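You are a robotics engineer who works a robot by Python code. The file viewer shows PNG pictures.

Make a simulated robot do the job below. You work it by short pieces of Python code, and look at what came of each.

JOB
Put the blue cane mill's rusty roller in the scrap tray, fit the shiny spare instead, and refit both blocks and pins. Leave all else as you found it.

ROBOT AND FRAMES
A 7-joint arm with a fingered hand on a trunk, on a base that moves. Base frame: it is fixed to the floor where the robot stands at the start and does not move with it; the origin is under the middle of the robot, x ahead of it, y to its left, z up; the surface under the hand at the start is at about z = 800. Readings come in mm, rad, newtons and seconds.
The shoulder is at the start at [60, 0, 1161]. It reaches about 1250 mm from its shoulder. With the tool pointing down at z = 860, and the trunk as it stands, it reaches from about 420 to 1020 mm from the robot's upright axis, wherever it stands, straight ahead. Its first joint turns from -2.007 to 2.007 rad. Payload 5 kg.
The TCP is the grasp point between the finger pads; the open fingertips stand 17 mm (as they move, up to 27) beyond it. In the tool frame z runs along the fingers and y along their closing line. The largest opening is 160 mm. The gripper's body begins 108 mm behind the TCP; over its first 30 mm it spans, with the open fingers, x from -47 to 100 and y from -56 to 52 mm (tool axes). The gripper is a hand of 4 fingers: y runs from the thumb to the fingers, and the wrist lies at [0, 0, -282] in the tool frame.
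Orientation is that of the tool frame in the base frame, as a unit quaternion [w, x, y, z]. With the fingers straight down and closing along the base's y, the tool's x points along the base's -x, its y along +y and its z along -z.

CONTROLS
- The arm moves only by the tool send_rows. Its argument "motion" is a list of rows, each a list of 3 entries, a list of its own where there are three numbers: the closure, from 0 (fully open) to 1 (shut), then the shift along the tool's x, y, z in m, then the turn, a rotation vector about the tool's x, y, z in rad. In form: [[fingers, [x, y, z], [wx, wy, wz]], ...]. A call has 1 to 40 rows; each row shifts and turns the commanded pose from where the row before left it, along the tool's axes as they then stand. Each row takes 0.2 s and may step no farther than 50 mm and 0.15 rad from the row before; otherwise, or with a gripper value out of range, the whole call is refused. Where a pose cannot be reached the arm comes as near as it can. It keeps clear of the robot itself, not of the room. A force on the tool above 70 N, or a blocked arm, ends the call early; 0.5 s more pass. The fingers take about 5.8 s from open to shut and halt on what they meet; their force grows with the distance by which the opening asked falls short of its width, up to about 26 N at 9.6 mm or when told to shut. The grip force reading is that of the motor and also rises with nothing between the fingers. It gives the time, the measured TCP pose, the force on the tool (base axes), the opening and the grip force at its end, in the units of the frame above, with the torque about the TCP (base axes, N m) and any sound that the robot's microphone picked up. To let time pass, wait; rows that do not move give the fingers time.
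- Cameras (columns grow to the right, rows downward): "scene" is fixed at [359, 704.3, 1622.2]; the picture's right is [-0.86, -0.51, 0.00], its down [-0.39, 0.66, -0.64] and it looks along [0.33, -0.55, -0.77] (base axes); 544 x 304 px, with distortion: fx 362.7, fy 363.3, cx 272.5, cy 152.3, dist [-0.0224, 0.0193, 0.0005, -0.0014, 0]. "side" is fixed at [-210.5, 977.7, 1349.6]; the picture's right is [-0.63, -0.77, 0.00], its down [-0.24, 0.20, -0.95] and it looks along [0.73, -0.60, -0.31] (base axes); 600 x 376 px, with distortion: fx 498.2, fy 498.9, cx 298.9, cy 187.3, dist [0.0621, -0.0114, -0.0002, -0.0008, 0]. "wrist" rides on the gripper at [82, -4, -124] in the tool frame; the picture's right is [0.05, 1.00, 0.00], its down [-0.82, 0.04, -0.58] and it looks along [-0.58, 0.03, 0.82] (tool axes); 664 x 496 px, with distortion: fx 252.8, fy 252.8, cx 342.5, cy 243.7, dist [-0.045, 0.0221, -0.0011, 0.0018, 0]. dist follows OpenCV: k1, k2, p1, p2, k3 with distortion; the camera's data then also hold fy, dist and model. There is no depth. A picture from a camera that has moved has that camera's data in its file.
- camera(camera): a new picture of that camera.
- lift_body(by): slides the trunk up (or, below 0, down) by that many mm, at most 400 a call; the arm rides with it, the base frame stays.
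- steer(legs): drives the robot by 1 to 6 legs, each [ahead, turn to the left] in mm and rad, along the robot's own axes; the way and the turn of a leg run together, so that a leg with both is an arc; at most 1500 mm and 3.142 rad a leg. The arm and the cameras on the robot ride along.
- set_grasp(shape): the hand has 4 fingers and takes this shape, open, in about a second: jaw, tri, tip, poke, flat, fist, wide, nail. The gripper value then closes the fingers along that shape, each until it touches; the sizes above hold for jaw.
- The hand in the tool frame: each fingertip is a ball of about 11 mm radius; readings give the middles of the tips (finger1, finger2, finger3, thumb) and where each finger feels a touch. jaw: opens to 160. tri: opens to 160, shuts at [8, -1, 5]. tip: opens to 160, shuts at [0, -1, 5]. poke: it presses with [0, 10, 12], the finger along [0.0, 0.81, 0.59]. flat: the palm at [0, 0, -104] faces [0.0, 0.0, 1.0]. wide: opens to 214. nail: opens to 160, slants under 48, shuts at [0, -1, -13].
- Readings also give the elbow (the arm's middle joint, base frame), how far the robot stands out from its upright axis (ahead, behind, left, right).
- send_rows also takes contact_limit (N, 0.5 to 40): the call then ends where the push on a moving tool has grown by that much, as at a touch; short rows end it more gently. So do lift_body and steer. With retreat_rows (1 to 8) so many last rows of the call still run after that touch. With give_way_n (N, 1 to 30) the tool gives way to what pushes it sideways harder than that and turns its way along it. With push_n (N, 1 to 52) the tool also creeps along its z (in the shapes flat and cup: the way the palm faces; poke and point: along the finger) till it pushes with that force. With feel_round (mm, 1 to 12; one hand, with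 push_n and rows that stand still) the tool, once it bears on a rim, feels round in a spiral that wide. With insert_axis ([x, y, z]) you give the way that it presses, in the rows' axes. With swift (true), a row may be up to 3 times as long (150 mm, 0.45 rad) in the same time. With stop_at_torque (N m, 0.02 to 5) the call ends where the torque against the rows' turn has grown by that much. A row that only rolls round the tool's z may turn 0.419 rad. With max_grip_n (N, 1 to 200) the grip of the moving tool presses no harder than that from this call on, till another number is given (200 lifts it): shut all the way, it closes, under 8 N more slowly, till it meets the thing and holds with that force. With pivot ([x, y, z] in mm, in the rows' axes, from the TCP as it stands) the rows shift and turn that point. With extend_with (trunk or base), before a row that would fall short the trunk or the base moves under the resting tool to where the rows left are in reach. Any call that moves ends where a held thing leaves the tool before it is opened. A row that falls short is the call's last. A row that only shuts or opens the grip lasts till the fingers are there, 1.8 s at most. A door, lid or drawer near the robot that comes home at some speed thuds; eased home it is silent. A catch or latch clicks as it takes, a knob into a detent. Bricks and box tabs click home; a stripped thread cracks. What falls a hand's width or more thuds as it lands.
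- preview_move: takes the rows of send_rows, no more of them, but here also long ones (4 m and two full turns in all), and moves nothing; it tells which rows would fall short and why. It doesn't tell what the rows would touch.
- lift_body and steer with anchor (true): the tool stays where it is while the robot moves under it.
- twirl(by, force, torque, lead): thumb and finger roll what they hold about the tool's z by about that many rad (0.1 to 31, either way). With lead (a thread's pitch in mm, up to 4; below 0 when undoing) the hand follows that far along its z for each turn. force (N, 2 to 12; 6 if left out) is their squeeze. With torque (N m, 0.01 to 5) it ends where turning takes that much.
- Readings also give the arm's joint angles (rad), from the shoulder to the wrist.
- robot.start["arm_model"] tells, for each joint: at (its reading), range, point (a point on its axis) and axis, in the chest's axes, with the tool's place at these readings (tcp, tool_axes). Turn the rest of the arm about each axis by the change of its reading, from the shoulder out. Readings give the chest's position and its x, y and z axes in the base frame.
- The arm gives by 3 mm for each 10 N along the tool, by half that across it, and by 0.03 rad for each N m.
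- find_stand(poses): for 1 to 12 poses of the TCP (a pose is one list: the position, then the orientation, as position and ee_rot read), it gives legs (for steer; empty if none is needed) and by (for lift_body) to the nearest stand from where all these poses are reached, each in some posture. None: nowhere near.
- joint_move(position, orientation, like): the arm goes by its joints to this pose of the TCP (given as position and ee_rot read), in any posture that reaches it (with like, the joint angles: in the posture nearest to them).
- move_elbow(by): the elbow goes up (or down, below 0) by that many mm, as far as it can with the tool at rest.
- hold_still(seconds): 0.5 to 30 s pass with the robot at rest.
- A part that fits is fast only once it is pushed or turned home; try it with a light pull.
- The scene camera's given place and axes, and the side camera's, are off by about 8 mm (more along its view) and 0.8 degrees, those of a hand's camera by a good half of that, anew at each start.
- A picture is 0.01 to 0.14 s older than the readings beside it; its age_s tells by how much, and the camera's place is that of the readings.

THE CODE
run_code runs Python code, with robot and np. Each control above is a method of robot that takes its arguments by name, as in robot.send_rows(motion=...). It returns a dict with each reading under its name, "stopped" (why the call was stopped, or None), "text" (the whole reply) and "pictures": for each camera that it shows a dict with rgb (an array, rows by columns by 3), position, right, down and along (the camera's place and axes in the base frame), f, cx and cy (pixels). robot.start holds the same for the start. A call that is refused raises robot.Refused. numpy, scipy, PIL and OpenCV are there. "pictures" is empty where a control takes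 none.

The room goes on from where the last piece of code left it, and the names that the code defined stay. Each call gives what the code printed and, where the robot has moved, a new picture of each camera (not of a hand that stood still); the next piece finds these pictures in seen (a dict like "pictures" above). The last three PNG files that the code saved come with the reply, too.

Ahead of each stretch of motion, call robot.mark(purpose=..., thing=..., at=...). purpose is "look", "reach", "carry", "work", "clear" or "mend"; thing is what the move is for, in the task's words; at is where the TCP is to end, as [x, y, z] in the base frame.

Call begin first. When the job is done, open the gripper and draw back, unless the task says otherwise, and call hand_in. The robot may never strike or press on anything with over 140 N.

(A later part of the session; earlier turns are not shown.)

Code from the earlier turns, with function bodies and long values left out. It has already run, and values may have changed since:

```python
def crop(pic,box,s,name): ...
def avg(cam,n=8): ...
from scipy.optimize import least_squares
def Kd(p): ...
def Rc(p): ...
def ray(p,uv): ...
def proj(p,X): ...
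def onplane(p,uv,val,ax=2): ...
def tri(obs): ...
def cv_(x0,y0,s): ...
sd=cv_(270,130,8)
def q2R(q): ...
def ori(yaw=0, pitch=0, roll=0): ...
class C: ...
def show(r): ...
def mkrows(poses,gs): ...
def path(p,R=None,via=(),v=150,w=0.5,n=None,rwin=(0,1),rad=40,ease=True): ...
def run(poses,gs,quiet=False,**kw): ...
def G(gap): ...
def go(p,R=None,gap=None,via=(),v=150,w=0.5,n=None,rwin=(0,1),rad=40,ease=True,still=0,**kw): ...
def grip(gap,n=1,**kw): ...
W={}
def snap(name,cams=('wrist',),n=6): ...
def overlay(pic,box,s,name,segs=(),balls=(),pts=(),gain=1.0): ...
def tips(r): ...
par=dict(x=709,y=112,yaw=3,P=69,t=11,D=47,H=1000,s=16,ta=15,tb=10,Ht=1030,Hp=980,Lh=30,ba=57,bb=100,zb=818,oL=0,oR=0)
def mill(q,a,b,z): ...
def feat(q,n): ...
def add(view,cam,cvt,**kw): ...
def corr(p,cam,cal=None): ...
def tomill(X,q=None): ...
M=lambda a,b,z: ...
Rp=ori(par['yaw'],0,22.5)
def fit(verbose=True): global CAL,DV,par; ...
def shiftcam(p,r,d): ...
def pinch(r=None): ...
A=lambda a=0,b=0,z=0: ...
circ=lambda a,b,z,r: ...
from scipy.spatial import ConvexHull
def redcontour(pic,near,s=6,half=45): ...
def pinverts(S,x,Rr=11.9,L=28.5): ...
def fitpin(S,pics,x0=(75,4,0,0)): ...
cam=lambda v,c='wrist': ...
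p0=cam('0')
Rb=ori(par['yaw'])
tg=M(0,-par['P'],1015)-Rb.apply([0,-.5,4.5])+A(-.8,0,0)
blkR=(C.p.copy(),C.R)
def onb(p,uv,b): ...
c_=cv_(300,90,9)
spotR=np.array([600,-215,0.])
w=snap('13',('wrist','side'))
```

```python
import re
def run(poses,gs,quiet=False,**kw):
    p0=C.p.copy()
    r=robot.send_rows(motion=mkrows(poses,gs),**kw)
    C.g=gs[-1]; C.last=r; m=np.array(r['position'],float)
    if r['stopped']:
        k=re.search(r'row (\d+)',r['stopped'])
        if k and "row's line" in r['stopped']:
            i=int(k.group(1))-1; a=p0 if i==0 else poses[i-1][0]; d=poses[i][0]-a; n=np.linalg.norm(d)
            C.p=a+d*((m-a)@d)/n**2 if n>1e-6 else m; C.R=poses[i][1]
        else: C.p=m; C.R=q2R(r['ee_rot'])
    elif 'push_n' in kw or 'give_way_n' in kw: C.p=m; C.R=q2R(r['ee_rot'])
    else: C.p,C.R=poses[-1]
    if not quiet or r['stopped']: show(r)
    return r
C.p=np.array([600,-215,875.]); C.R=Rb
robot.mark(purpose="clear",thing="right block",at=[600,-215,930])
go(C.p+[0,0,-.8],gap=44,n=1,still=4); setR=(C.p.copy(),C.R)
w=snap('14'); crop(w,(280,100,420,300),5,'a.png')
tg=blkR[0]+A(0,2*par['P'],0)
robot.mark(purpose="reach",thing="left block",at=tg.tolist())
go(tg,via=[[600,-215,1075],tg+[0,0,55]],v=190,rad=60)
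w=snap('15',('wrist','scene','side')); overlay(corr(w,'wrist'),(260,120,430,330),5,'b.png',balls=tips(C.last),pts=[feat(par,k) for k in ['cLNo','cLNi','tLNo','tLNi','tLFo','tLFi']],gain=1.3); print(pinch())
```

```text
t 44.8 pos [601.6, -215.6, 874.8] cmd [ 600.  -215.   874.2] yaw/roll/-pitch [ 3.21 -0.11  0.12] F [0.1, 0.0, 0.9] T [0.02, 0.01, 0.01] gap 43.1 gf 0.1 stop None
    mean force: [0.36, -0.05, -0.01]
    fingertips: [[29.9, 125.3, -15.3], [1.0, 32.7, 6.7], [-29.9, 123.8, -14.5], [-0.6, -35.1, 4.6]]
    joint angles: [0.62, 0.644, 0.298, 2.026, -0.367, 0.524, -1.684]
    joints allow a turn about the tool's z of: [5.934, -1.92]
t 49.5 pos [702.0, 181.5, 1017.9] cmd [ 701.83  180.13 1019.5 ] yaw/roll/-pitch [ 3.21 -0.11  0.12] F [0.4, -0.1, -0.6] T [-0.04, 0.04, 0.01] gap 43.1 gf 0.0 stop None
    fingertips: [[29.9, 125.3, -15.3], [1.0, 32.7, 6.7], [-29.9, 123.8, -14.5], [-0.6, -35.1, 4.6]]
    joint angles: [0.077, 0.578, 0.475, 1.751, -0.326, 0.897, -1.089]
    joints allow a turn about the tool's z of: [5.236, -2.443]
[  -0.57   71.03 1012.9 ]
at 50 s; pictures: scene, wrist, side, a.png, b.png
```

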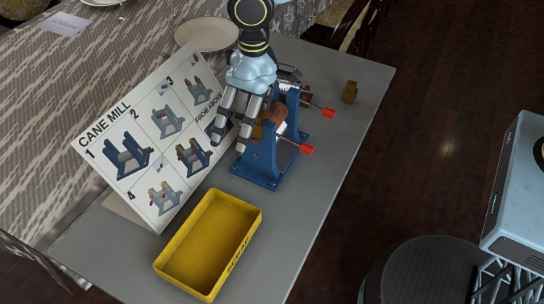

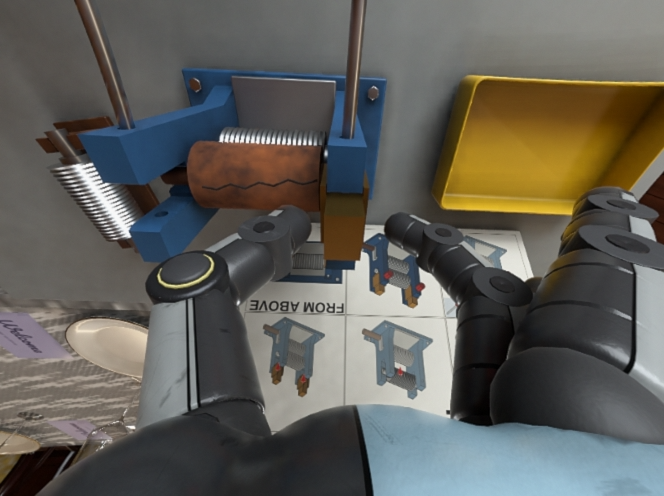

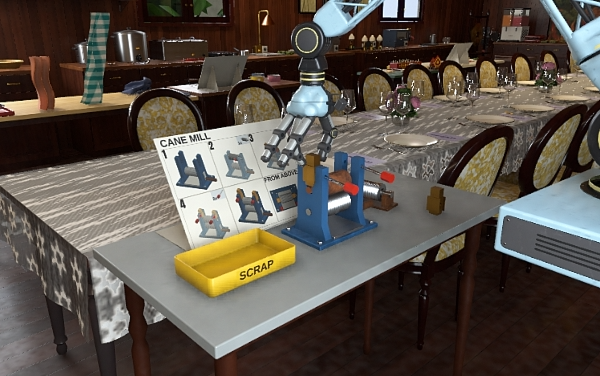

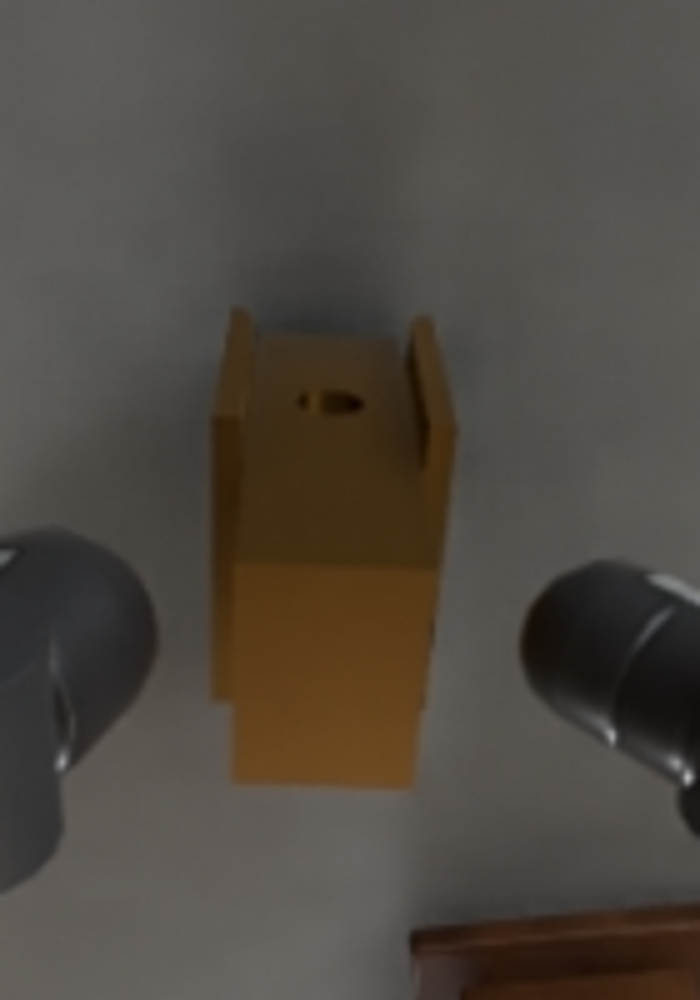

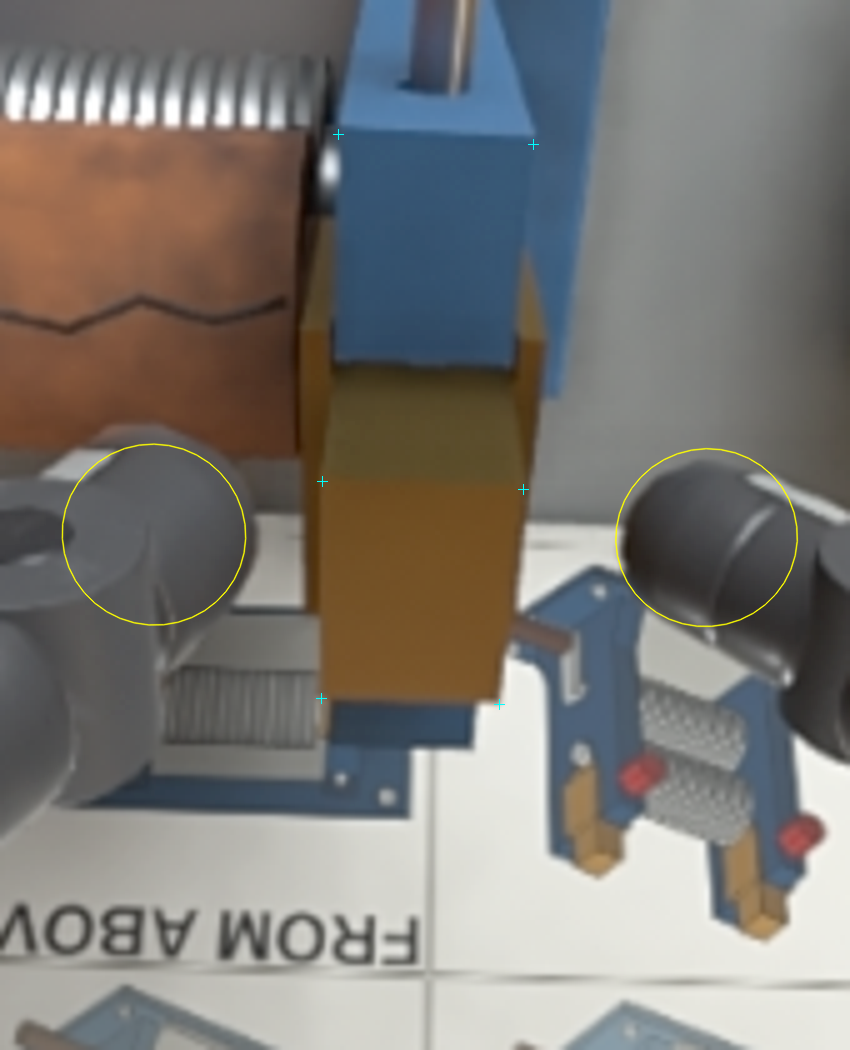

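```python
add('15','wrist',cv_(260,120,5),cLNi=(339,128),cLNo=(532,137),cLSi=(334,359),cLSo=(514,367),cLFi=(331,746),cLFo=(473,748))
go(C.p+A(0,-2.4,1),gap=0,n=2,still=4,max_grip_n=20)
snap('16'); blkL=(C.p.copy(),C.R)
if 16<C.last['finger_gap']<23:
    robot.mark(purpose="carry",thing="left block",at=[550,295,875])
    go(C.p+A(0,0,72),v=35,contact_limit=10)
w=snap('17',('wrist','side','scene')); crop(w,(280,100,420,300),5,'a.png'); print(pinch())
crop(W['17']['scene']['rgb'],(140,175,290,304),7,'b.png');crop(W['17']['side']['rgb'],(165,215,315,305),7,'c.png')
print(onplane(cam('15'),(470,75),800),onplane(cam('15'),(640,81),800))
```

```text
t 51.9 pos [702.3, 178.1, 1019.3] cmd [ 701.97  177.74 1020.5 ] yaw/roll/-pitch [3.21 0.   0.11] F [0.1, 0.7, -0.9] T [0.03, 0.0, 0.01] gap 16.7 gf 20.4 stop None
    mean force: [0.0, 0.23, -0.07]
    fingertips: [[29.6, 101.3, 1.9], [-0.1, 18.3, 5.7], [-29.4, 99.3, 1.3], [-0.4, -20.5, 4.4]]
    touch: [-, [-0.2, 10.6, 6.4], -, [1.2, -12.0, 4.3]]
    joint angles: [0.084, 0.574, 0.475, 1.752, -0.323, 0.895, -1.096]
    joints allow a turn about the tool's z of: [5.236, -2.443]
t 55.7 pos [702.2, 178.0, 1092.8] cmd [ 701.97  177.74 1092.5 ] yaw/roll/-pitch [ 3.21 -0.11  0.12] F [-0.4, 0.7, -4.7] T [0.0, 0.0, 0.01] gap 16.5 gf 19.7 stop None
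    fingertips: [[30.0, 95.5, 3.9], [-0.1, 18.3, 5.7], [-29.6, 95.0, 5.1], [-0.4, -20.5, 4.4]]
    touch: [-, [-0.6, 9.6, 5.8], -, [0.1, -12.2, 3.4]]
    joint angles: [0.105, 0.497, 0.504, 1.698, -0.274, 1.021, -1.133]
    joints allow a turn about the tool's z of: [5.236, -2.443]
[  -0.57   67.53 1087.8 ]
[611.1  315.99 800.  ] [598.53 512.02 800.  ]
at 56 s; pictures: scene, wrist, side, a.png, b.png, c.png
```

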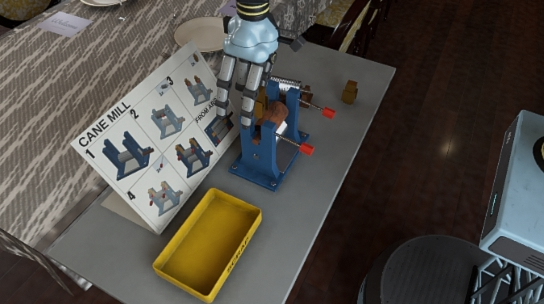

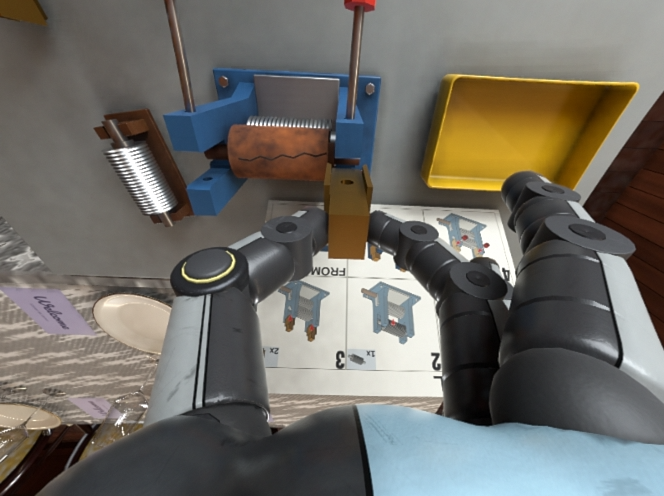

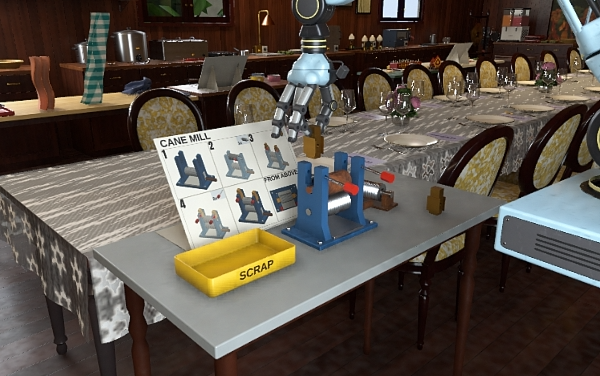

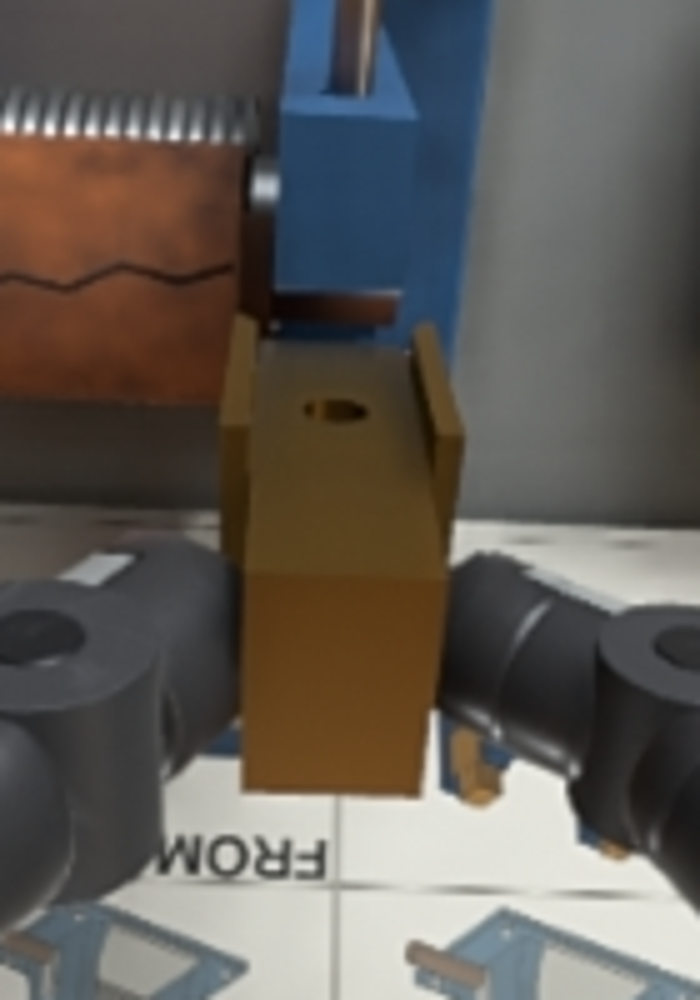

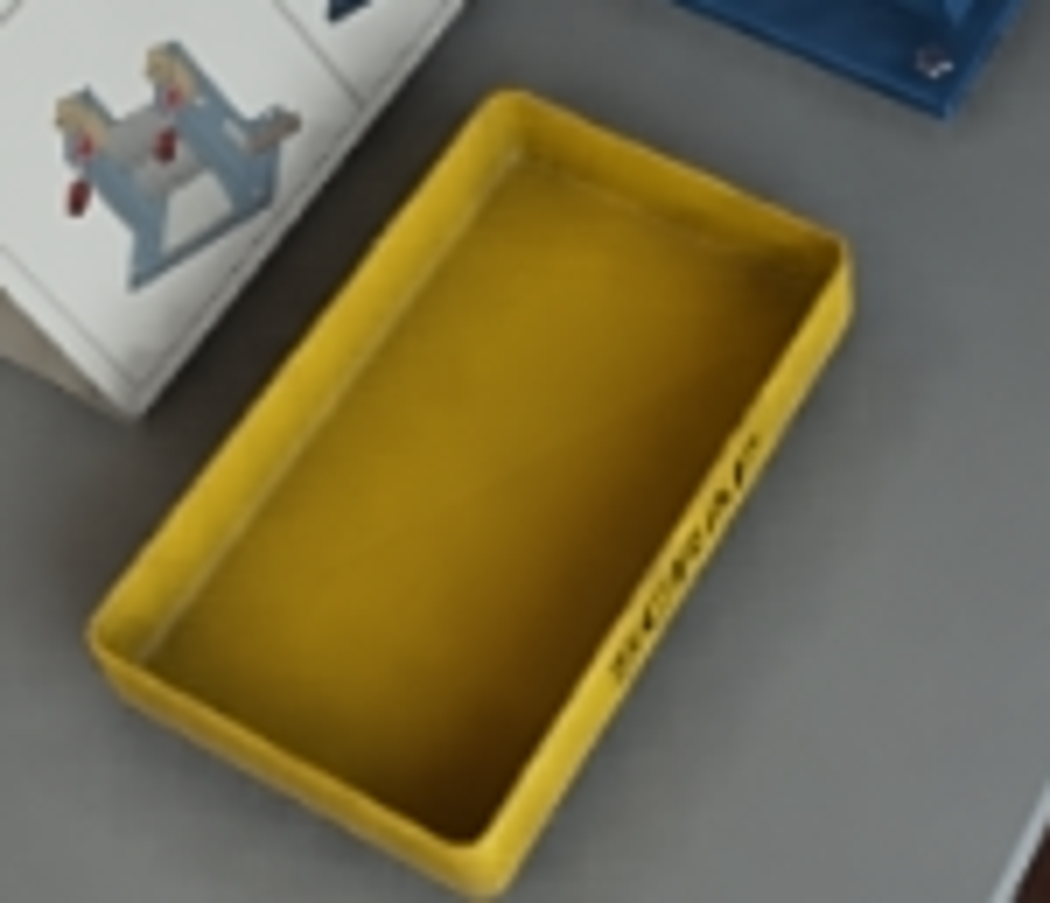

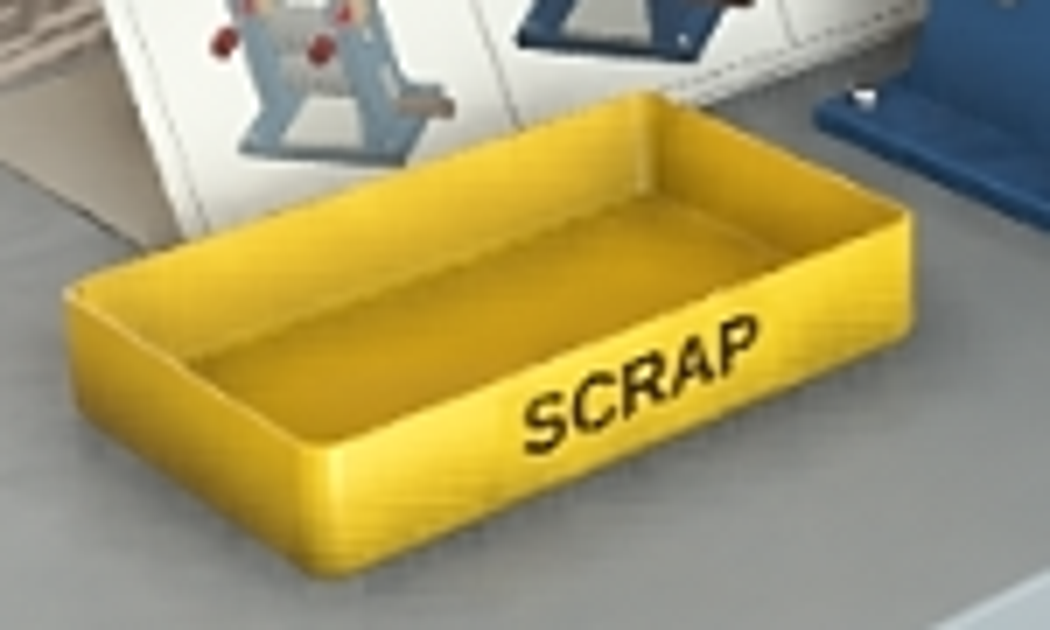

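```python
a_=cv_(140,175,7);b_=cv_(165,215,7)
TR=[tri([(cam('17','scene'),a_(*u)),(cam('17','side'),b_(*v))])[0] for u,v in [((505,85),(645,86)),((856,240),(920,211)),((476,858),(318,455)),((82,640),(58,293))]]
print(np.array(TR),np.mean(TR,0))
spotL=np.array([553,295,0.])
go(spotL+[0,0,884],via=[[570,298,1085],spotL+[0,0,960]],v=160,rad=60)
go(spotL+[0,0,870],v=8,ease=False,contact_limit=4)
w=snap('18',('wrist','side')); crop(w,(280,100,420,300),5,'a.png')
```

```text
[[757.67 315.78 848.01]
 [613.58 305.47 847.21]
 [599.58 541.93 846.68]
 [746.74 550.77 845.2 ]] [679.39 428.48 846.78]
t 59.1 pos [551.6, 294.8, 883.0] cmd [553. 295. 884.] yaw/roll/-pitch [ 3.32 -0.11  0.12] F [-0.8, -0.8, -5.7] T [0.03, -0.02, 0.01] gap 16.4 gf 19.5 stop None
    fingertips: [[30.0, 95.5, 3.9], [-0.1, 18.3, 5.7], [-29.6, 95.0, 5.1], [-0.4, -20.5, 4.4]]
    touch: [-, [-0.1, 10.1, 6.5], -, [0.0, -12.5, 4.0]]
    joint angles: [-0.206, 0.637, 0.41, 2.046, -0.469, 0.553, -0.677]
    joints allow a turn about the tool's z of: [5.061, -2.967]
t 61.3 pos [552.2, 294.4, 873.6] cmd [553.  295.  873.6] yaw/roll/-pitch [ 3.21 -0.11  0.12] F [0.4, 0.3, -3.3] T [0.04, 0.0, 0.01] gap 16.4 gf 19.7 stop stopped in row 8: the force on the tool changed by as much as was asked; the commanded pose now lies on the row's line, as far along as the tool got
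    fingertips: [[30.0, 95.5, 3.9], [-0.1, 18.3, 5.7], [-29.6, 95.0, 5.1], [-0.4, -20.5, 4.4]]
    touch: [-, [0.1, 10.6, 5.5], -, [0.8, -11.9, 5.0]]
    joint angles: [-0.215, 0.653, 0.398, 2.046, -0.48, 0.536, -0.668]
    joints allow a turn about the tool's z of: [5.061, -2.967]
    stopped in row 8: the force on the tool changed by as much as was asked; the commanded pose now lies on the row's line, as far along as the tool got
at 61 s; pictures: scene, wrist, side, a.png
```

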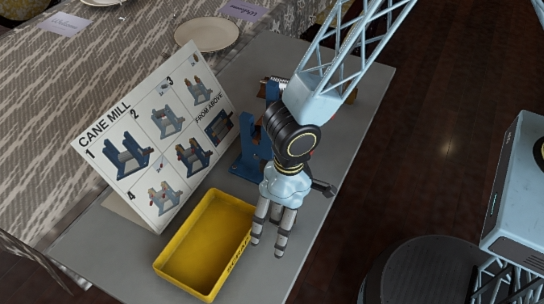

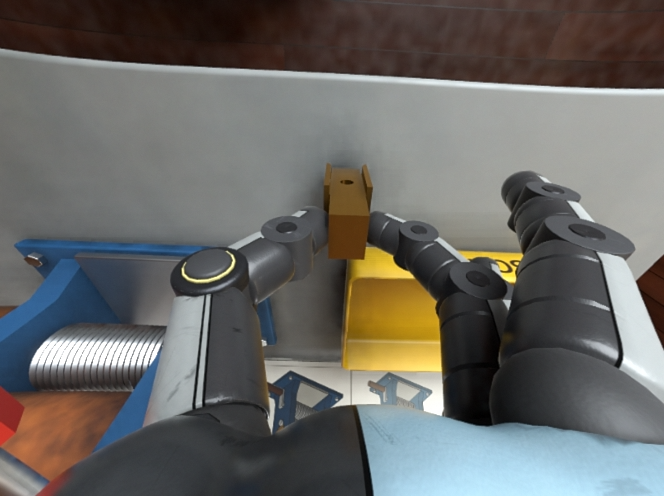

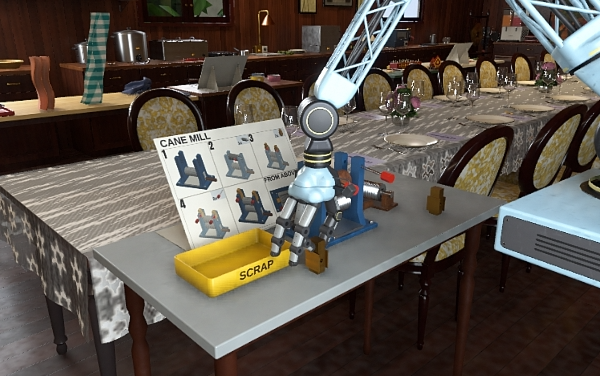

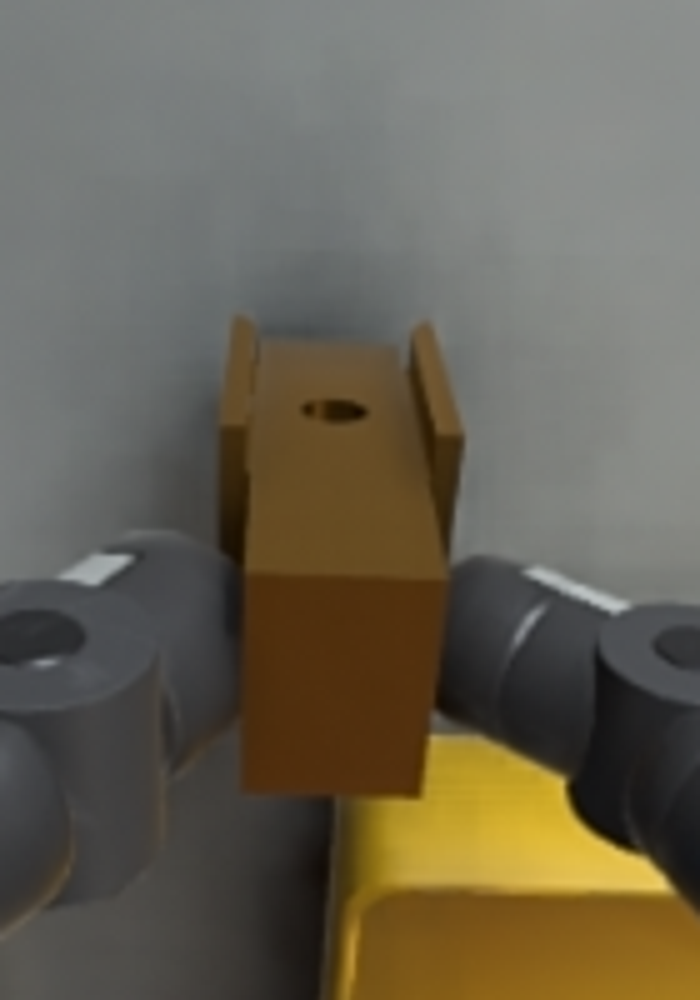

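```python
robot.mark(purpose="clear",thing="left block",at=[570,285,1050])
go(C.p+[0,0,-.4],gap=44,n=1,still=4,quiet=True); setL=(C.p.copy(),C.R)
snap('19')
go([575,285,1050],via=[[553,295,960]],v=190)
fit()
crop(W['15']['wrist'],(140,120,380,230),6,'a.png');crop(W['12']['wrist'],(180,100,290,240),8,'b.png');crop(W['13']['wrist'],(345,270,455,410),8,'c.png')
def intool(v,uv,x):
    r=W[v]['r'];R=q2R(r['ee_rot']);o,d=ray(cam(v),uv);o=R.inv().apply(o-r['position']);d=R.inv().apply(d);return o+d*(x-o[0])/d[0]
print([intool('15',uv,x) for uv,x in [((443,233),12),((263,227),13),((502,286),13),((185,269),18)]])
print([intool('1',uv,x) for uv,x in [((496,240),12),((205,226),13),((148,281),18)]])
```

```text
t 65.4 pos [574.8, 285.3, 1049.2] cmd [ 575.  285. 1050.] yaw/roll/-pitch [ 3.32 -0.11  0.12] F [0.2, -0.2, -0.8] T [-0.02, 0.0, -0.03] gap 43.8 gf 0.0 stop None
    fingertips: [[29.9, 124.8, -15.3], [1.0, 33.5, 6.6], [-29.8, 123.9, -14.1], [-0.2, -34.7, 3.9]]
    joint angles: [-0.054, 0.421, 0.555, 1.944, -0.288, 0.859, -0.866]
    joints allow a turn about the tool's z of: [5.061, -2.793]
{'x': (706.7, 0.6), 'y': (109.7, 0.4), 'yaw': (3.4, 0.1), 'P': (69.0, 0.2), 't': (10.9, 0.1), 'D': (44.8, 0.2), 'H': (999.0, 0.7), 's': (17.2, 0.2), 'ta': (15.0, 0.1), 'tb': (10.9, 0.1), 'Ht': (1025.2, 0.7), 'Hp': (977.2, 0.8), 'Lh': (28.5, 0.2), 'ba': (60.3, 0.4), 'bb': (100.5, 0.4), 'zb': (815.6, 1.2), 'oL': (-0.0, 1.0), 'oR': (-0.0, 1.0)}
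{'wrist': array([-4.07,  2.35, -0.22, -0.1 , -0.09, -0.13]), 'scene': array([ 3.44, -1.9 , 11.12, -0.22, -0.38,  0.19]), 'side': array([ 3.94,  4.11,  6.87,  0.31, -0.03, -0.17])}
{'0': array([ 0.1 , -0.05, -0.01, -0.07,  0.03,  0.01]), '1': array([ 0.27,  0.86,  0.14,  0.15, -0.03,  0.14]), '10': array([-0.15, -0.29, -0.4 , -0.02,  0.05, -0.03]), '15': array([ 0.33,  0.08, -0.08,  0.01,  0.02, -0.02]), '2': array([-0.68, -0.58,  0.29,  0.02,  0.03, -0.04]), '7': array([-0.14, -0.01,  0.16, -0.04, -0.02, -0.08])}
rms 0.2615670640034597
('0', 'scene', 'cLSo') [-1.25 -0.62]
('1', 'wrist', 'f3') [1.05 0.13]
[array([ 12.  ,  48.95, -16.03]), array([ 13.  , -43.87, -19.24]), array([ 13.  ,  59.43, -55.91]), array([ 18.  , -61.85, -58.36])]
[array([ 12.  ,  73.56, -21.13]), array([ 13.  , -72.44, -20.8 ]), array([ 18.  , -71.03, -64.94])]
at 65 s; pictures: scene, wrist, side, a.png, b.png, c.png
```

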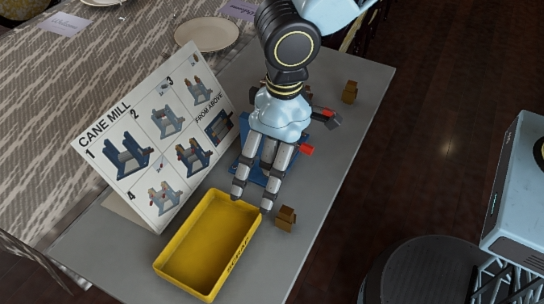

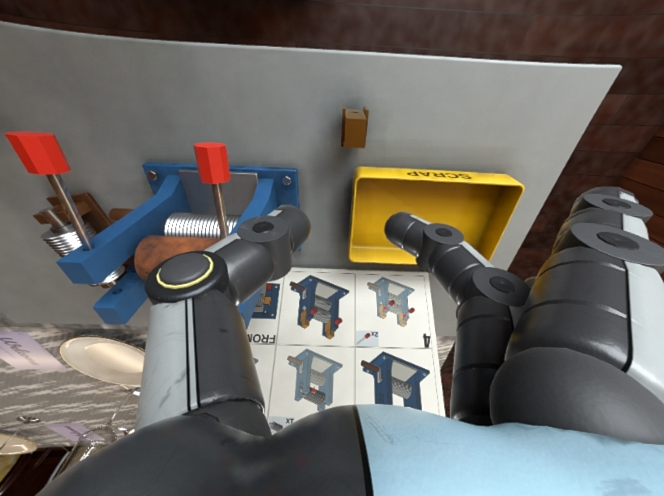

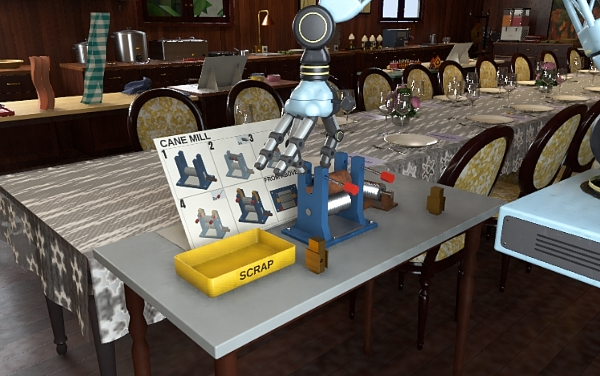

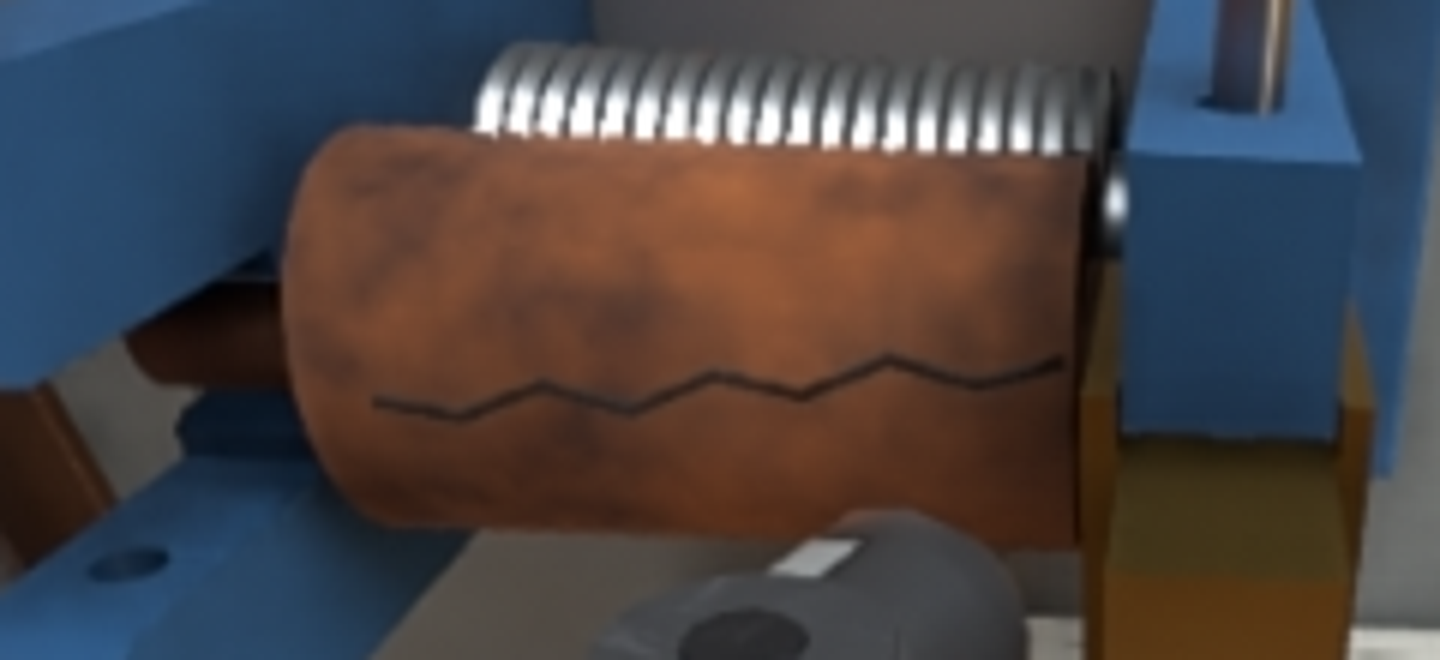

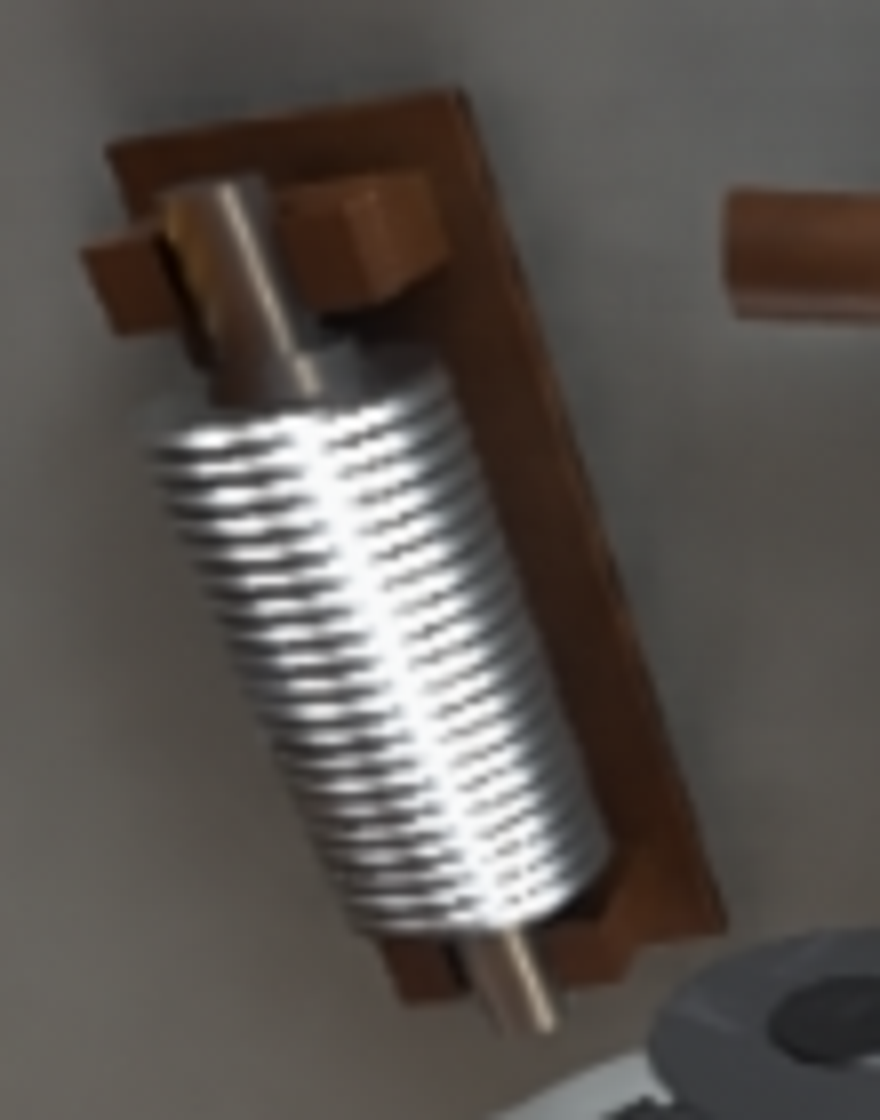

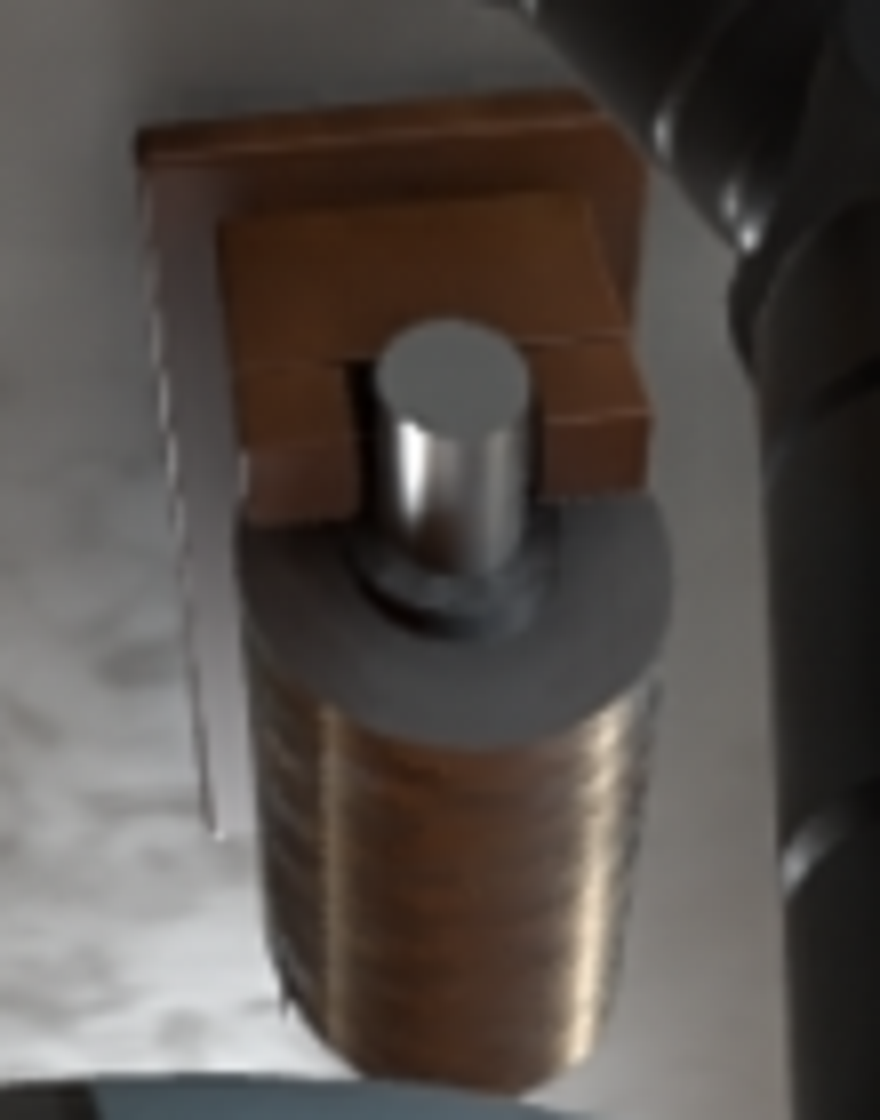

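```python
snap('20')
def camv(v):
    p=cam(v); return shiftcam(p,W[v]['r'],DV[v]) if v in DV else p
def cylpts(c,ax,R,h,n=48):
    ax=ax/np.linalg.norm(ax);u=np.cross(ax,[0,0,1.]);u/=np.linalg.norm(u);v=np.cross(ax,u);t=np.linspace(0,2*np.pi,n)[:,None]
    ring=R*(np.cos(t)*u+np.sin(t)*v); return np.vstack([c-h*ax+ring,c+h*ax+ring])
def hulld(p,X,pts):
    e=ConvexHull(proj(p,X)).equations; return (np.array(pts)@e[:,:2].T+e[:,2]).max(1)
def axv(yaw,pit=0): return np.array([np.cos(np.radians(yaw))*np.cos(np.radians(pit)),np.sin(np.radians(yaw))*np.cos(np.radians(pit)),np.sin(np.radians(pit))])
L_=lambda c,l:[c(*x) for x in l]
rus=[('15',L_(cv_(140,120,6),[(380,124),(600,138),(900,152),(1060,155),(1085,200),(1076,400),(1075,520),(1050,549),(700,536),(420,527),(320,455),(282,290),(300,185)])),
('1',L_(cv_(220,90,4),[(450,449),(700,456),(421,500),(419,590),(450,617),(700,622),(753,520),(751,580)]))]
s=least_squares(lambda x:np.concatenate([hulld(camv(v),cylpts(M(*x[:3]),A(0,1,0),x[3],x[4]),p) for v,p in rus]+[[(x[2]-934)/2]]),[0,0,934,27,53]); print(s.x,np.abs(s.fun).max()); RU=s.x
spr=[('13',L_(cv_(345,270,8),[(238,560),(252,750),(264,920),(300,1030),(600,1030),(630,880),(660,680),(674,570)]),cv_(345,270,8)(453,375)),
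('12',L_(cv_(180,100,8),[(140,440),(210,590),(290,770),(355,925),(430,937),(560,905),(610,840),(530,610),(450,380)]),cv_(180,100,8)(213,184)),
('0',L_(cv_(290,110,4),[(118,380),(162,545),(210,567),(265,535),(234,358)]),cv_(290,110,4)(158,287))]
def rs(x):
    o=[]
    for v,p,e in spr:
        o+= [hulld(camv(v),cylpts(x[:3],axv(x[3]),RU[3],RU[4]),p),proj(camv(v),x[:3]-x[4]*axv(x[3]))[0]-e]
    return np.concatenate(o)
s=least_squares(rs,[790,-130,845,13,82]); print(s.x,s.fun); SP=s.x
for S in(1,-1): fitpin(S,[cam('20')])
```

```text
[ -1.09  -0.45 936.34  27.26  48.92] 2.0253200632510016
[ 794.17 -129.34  844.91   12.97   85.48] [ 0.04  0.05  0.2   0.69  0.41  0.33  0.59  1.38 -0.09  1.39  0.13 -0.43
 -0.65 -0.12 -0.2   0.73 -0.23 -0.4  -0.57 -0.2  -1.19  0.79  0.23 -0.3
 -0.64 -1.17  1.09 -0.09]
pin 1 out,pitch,yaw,roll,bias [ 72.66   5.82  -2.1  -14.38   0.51] rms 0.28 head [-131.19   72.2   968.05]
pin -1 out,pitch,yaw,roll,bias [ 73.69   5.84  -2.21 -14.47   0.56] rms 0.34 head [-132.21  -65.65  967.92]
at 65 s; pictures: none, as the robot has not moved
```

```python
Rr=ori(par['yaw']+90)
tgR=M(-0.3,0,929)-Rr.apply([0,-.7,5])
robot.mark(purpose="reach",thing="rusty roller",at=tgR.tolist())
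r=robot.set_grasp(shape='jaw'); C.g=0.
go(tgR+[0,0,55],Rr,gap=80,via=[tgR+[0,0,125]],n=17,rwin=(0,.8),rad=45)
w=snap('21',('wrist','side','scene')); print(pinch())
def hullline(p,X): return X[np.r_[ConvexHull(proj(p,X)).vertices,ConvexHull(proj(p,X)).vertices[0]]]
overlay(cam('21'),(200,20,500,330),4,'a.png',segs=[hullline(cam('21'),cylpts(M(0,0,935),A(0,1,0),27,50))],pts=[feat(par,k) for k in ['cLNo','cLNi','cLSi','cLTi','cLFi','cRSi','cRTi','cRNi','cRFi']],gain=1.3)
```

```text
t 70.0 pos [705.4, 110.2, 988.8] cmd [705.7  109.62 989.  ] yaw/roll/-pitch [93.24  0.32 -0.01] F [0.8, 0.2, 0.0] T [0.02, 0.0, 0.01] gap 80.1 gf 0.1 stop None
    fingertips: [[30.5, 50.8, 5.6], [-0.4, 49.8, 6.8], [-30.4, 49.3, 5.9], [0.6, -52.5, 3.9]]
    joint angles: [0.412, 0.696, 0.799, 1.799, -0.616, 0.92, -2.534]
    joints allow a turn about the tool's z of: [6.283, -0.873]
[ -0.09   0.59 983.79]
at 70 s; pictures: scene, wrist, side, a.png
```

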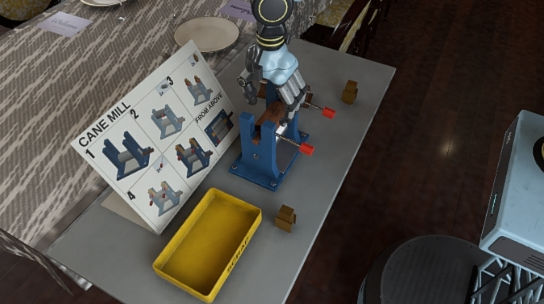

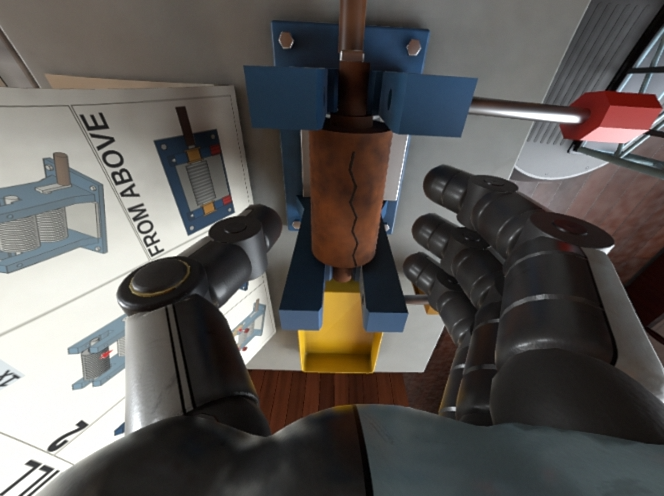

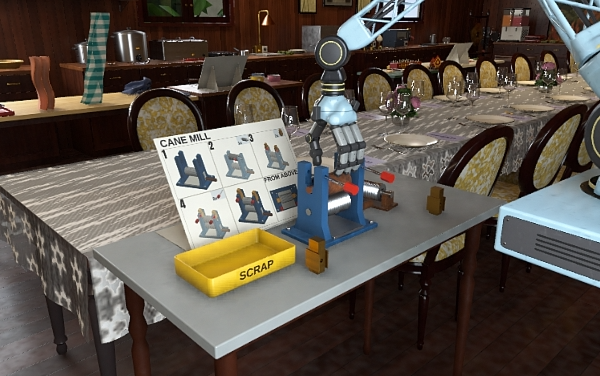

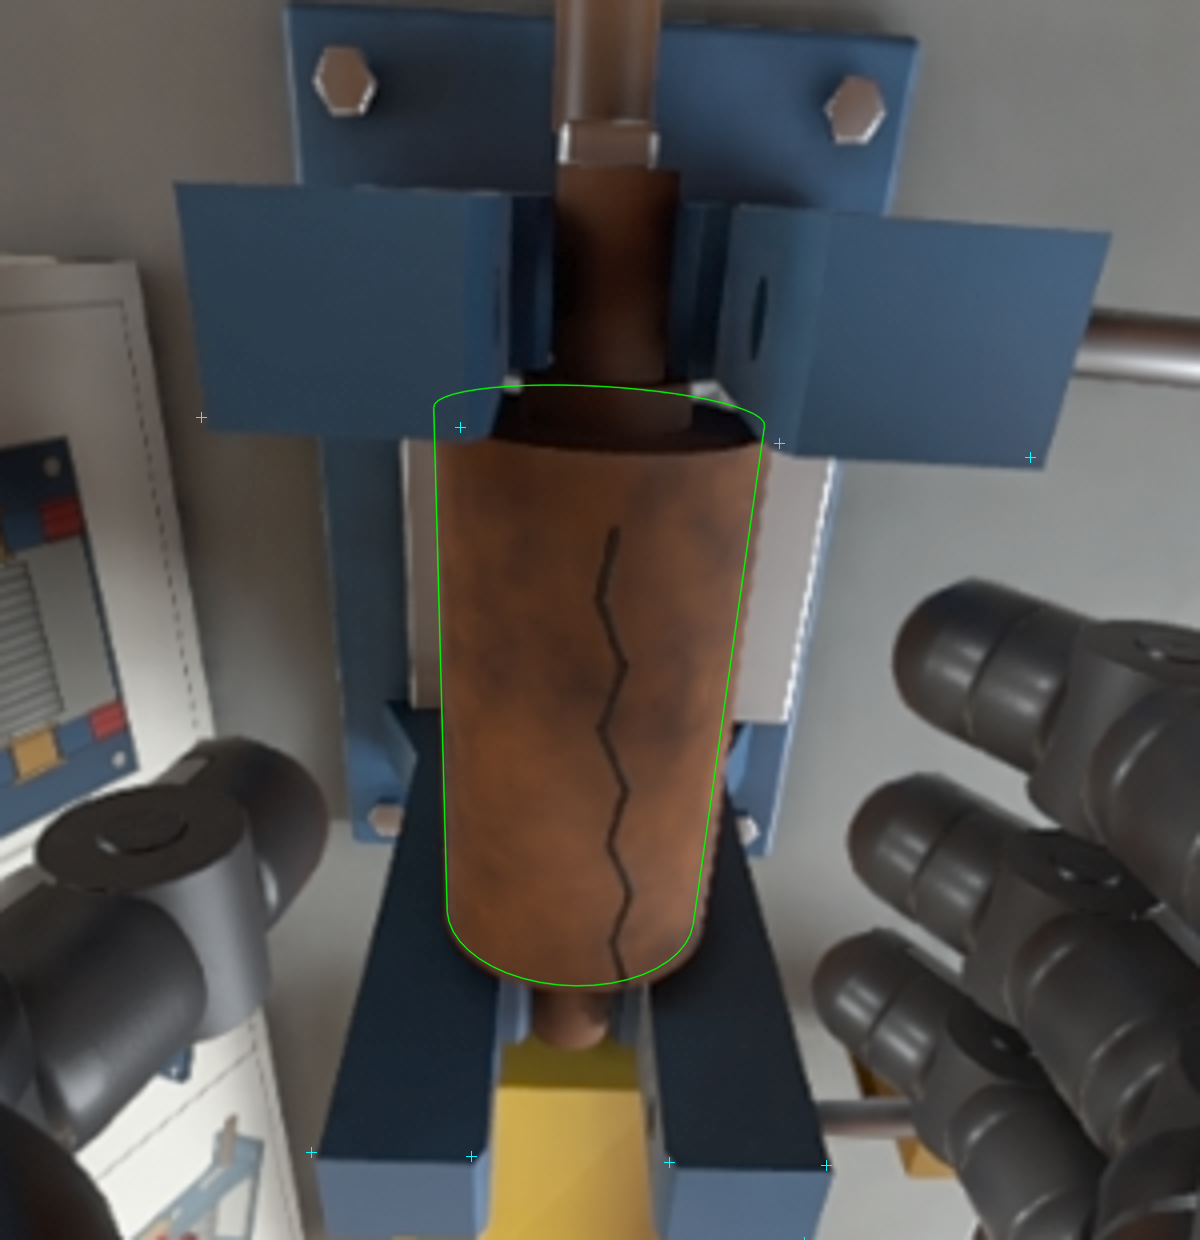

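```python
add('21','wrist',cv_(200,20,4),cRFo=(174,182),cRFi=(205,431),cRNo=(1111,233),cRNi=(1043,469),cLFi=(316,1158),cLNi=(831,1172),bRF=(344,80),bRN=(856,109))
tgR=tgR+A(-.6,.8,0)
go(tgR,v=70)
snap('22')
grip(0,max_grip_n=200)
w=snap('23'); crop(w,(200,20,500,380),3,'a.png'); print(pinch())
```

```text
t 71.7 pos [704.3, 110.9, 933.1] cmd [705.05 110.39 934.  ] yaw/roll/-pitch [93.24  0.32 -0.01] F [0.6, -0.6, 0.2] T [0.01, -0.02, 0.0] gap 80.1 gf 0.1 stop None
    fingertips: [[30.5, 50.8, 5.6], [-0.4, 49.8, 6.8], [-30.4, 49.3, 5.9], [0.6, -52.5, 3.9]]
    joint angles: [0.372, 0.761, 0.742, 1.82, -0.677, 0.838, -2.489]
    joints allow a turn about the tool's z of: [6.283, -0.873]
t 73.6 pos [706.5, 110.1, 931.6] cmd [705.05 110.39 934.  ] yaw/roll/-pitch [93.24  0.32 -0.01] F [-1.2, -0.4, 0.0] T [-0.02, -0.02, -0.02] gap 49.4 gf 26.1 stop None
    mean force: [-0.35, 0.08, 0.02]
    fingertips: [[29.9, 35.1, 5.5], [-0.2, 35.1, 6.4], [-30.5, 35.1, 5.7], [0.1, -37.7, 4.2]]
    touch: [[29.8, 26.7, 4.7], [0.2, 27.8, 5.3], [-30.0, 27.6, 4.6], [-0.8, -28.6, 1.1]]
    joint angles: [0.372, 0.761, 0.742, 1.82, -0.677, 0.838, -2.487]
    joints allow a turn about the tool's z of: [6.283, -0.873]
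[  1.     0.42 926.59]
at 74 s; pictures: scene, wrist, side, a.png
```

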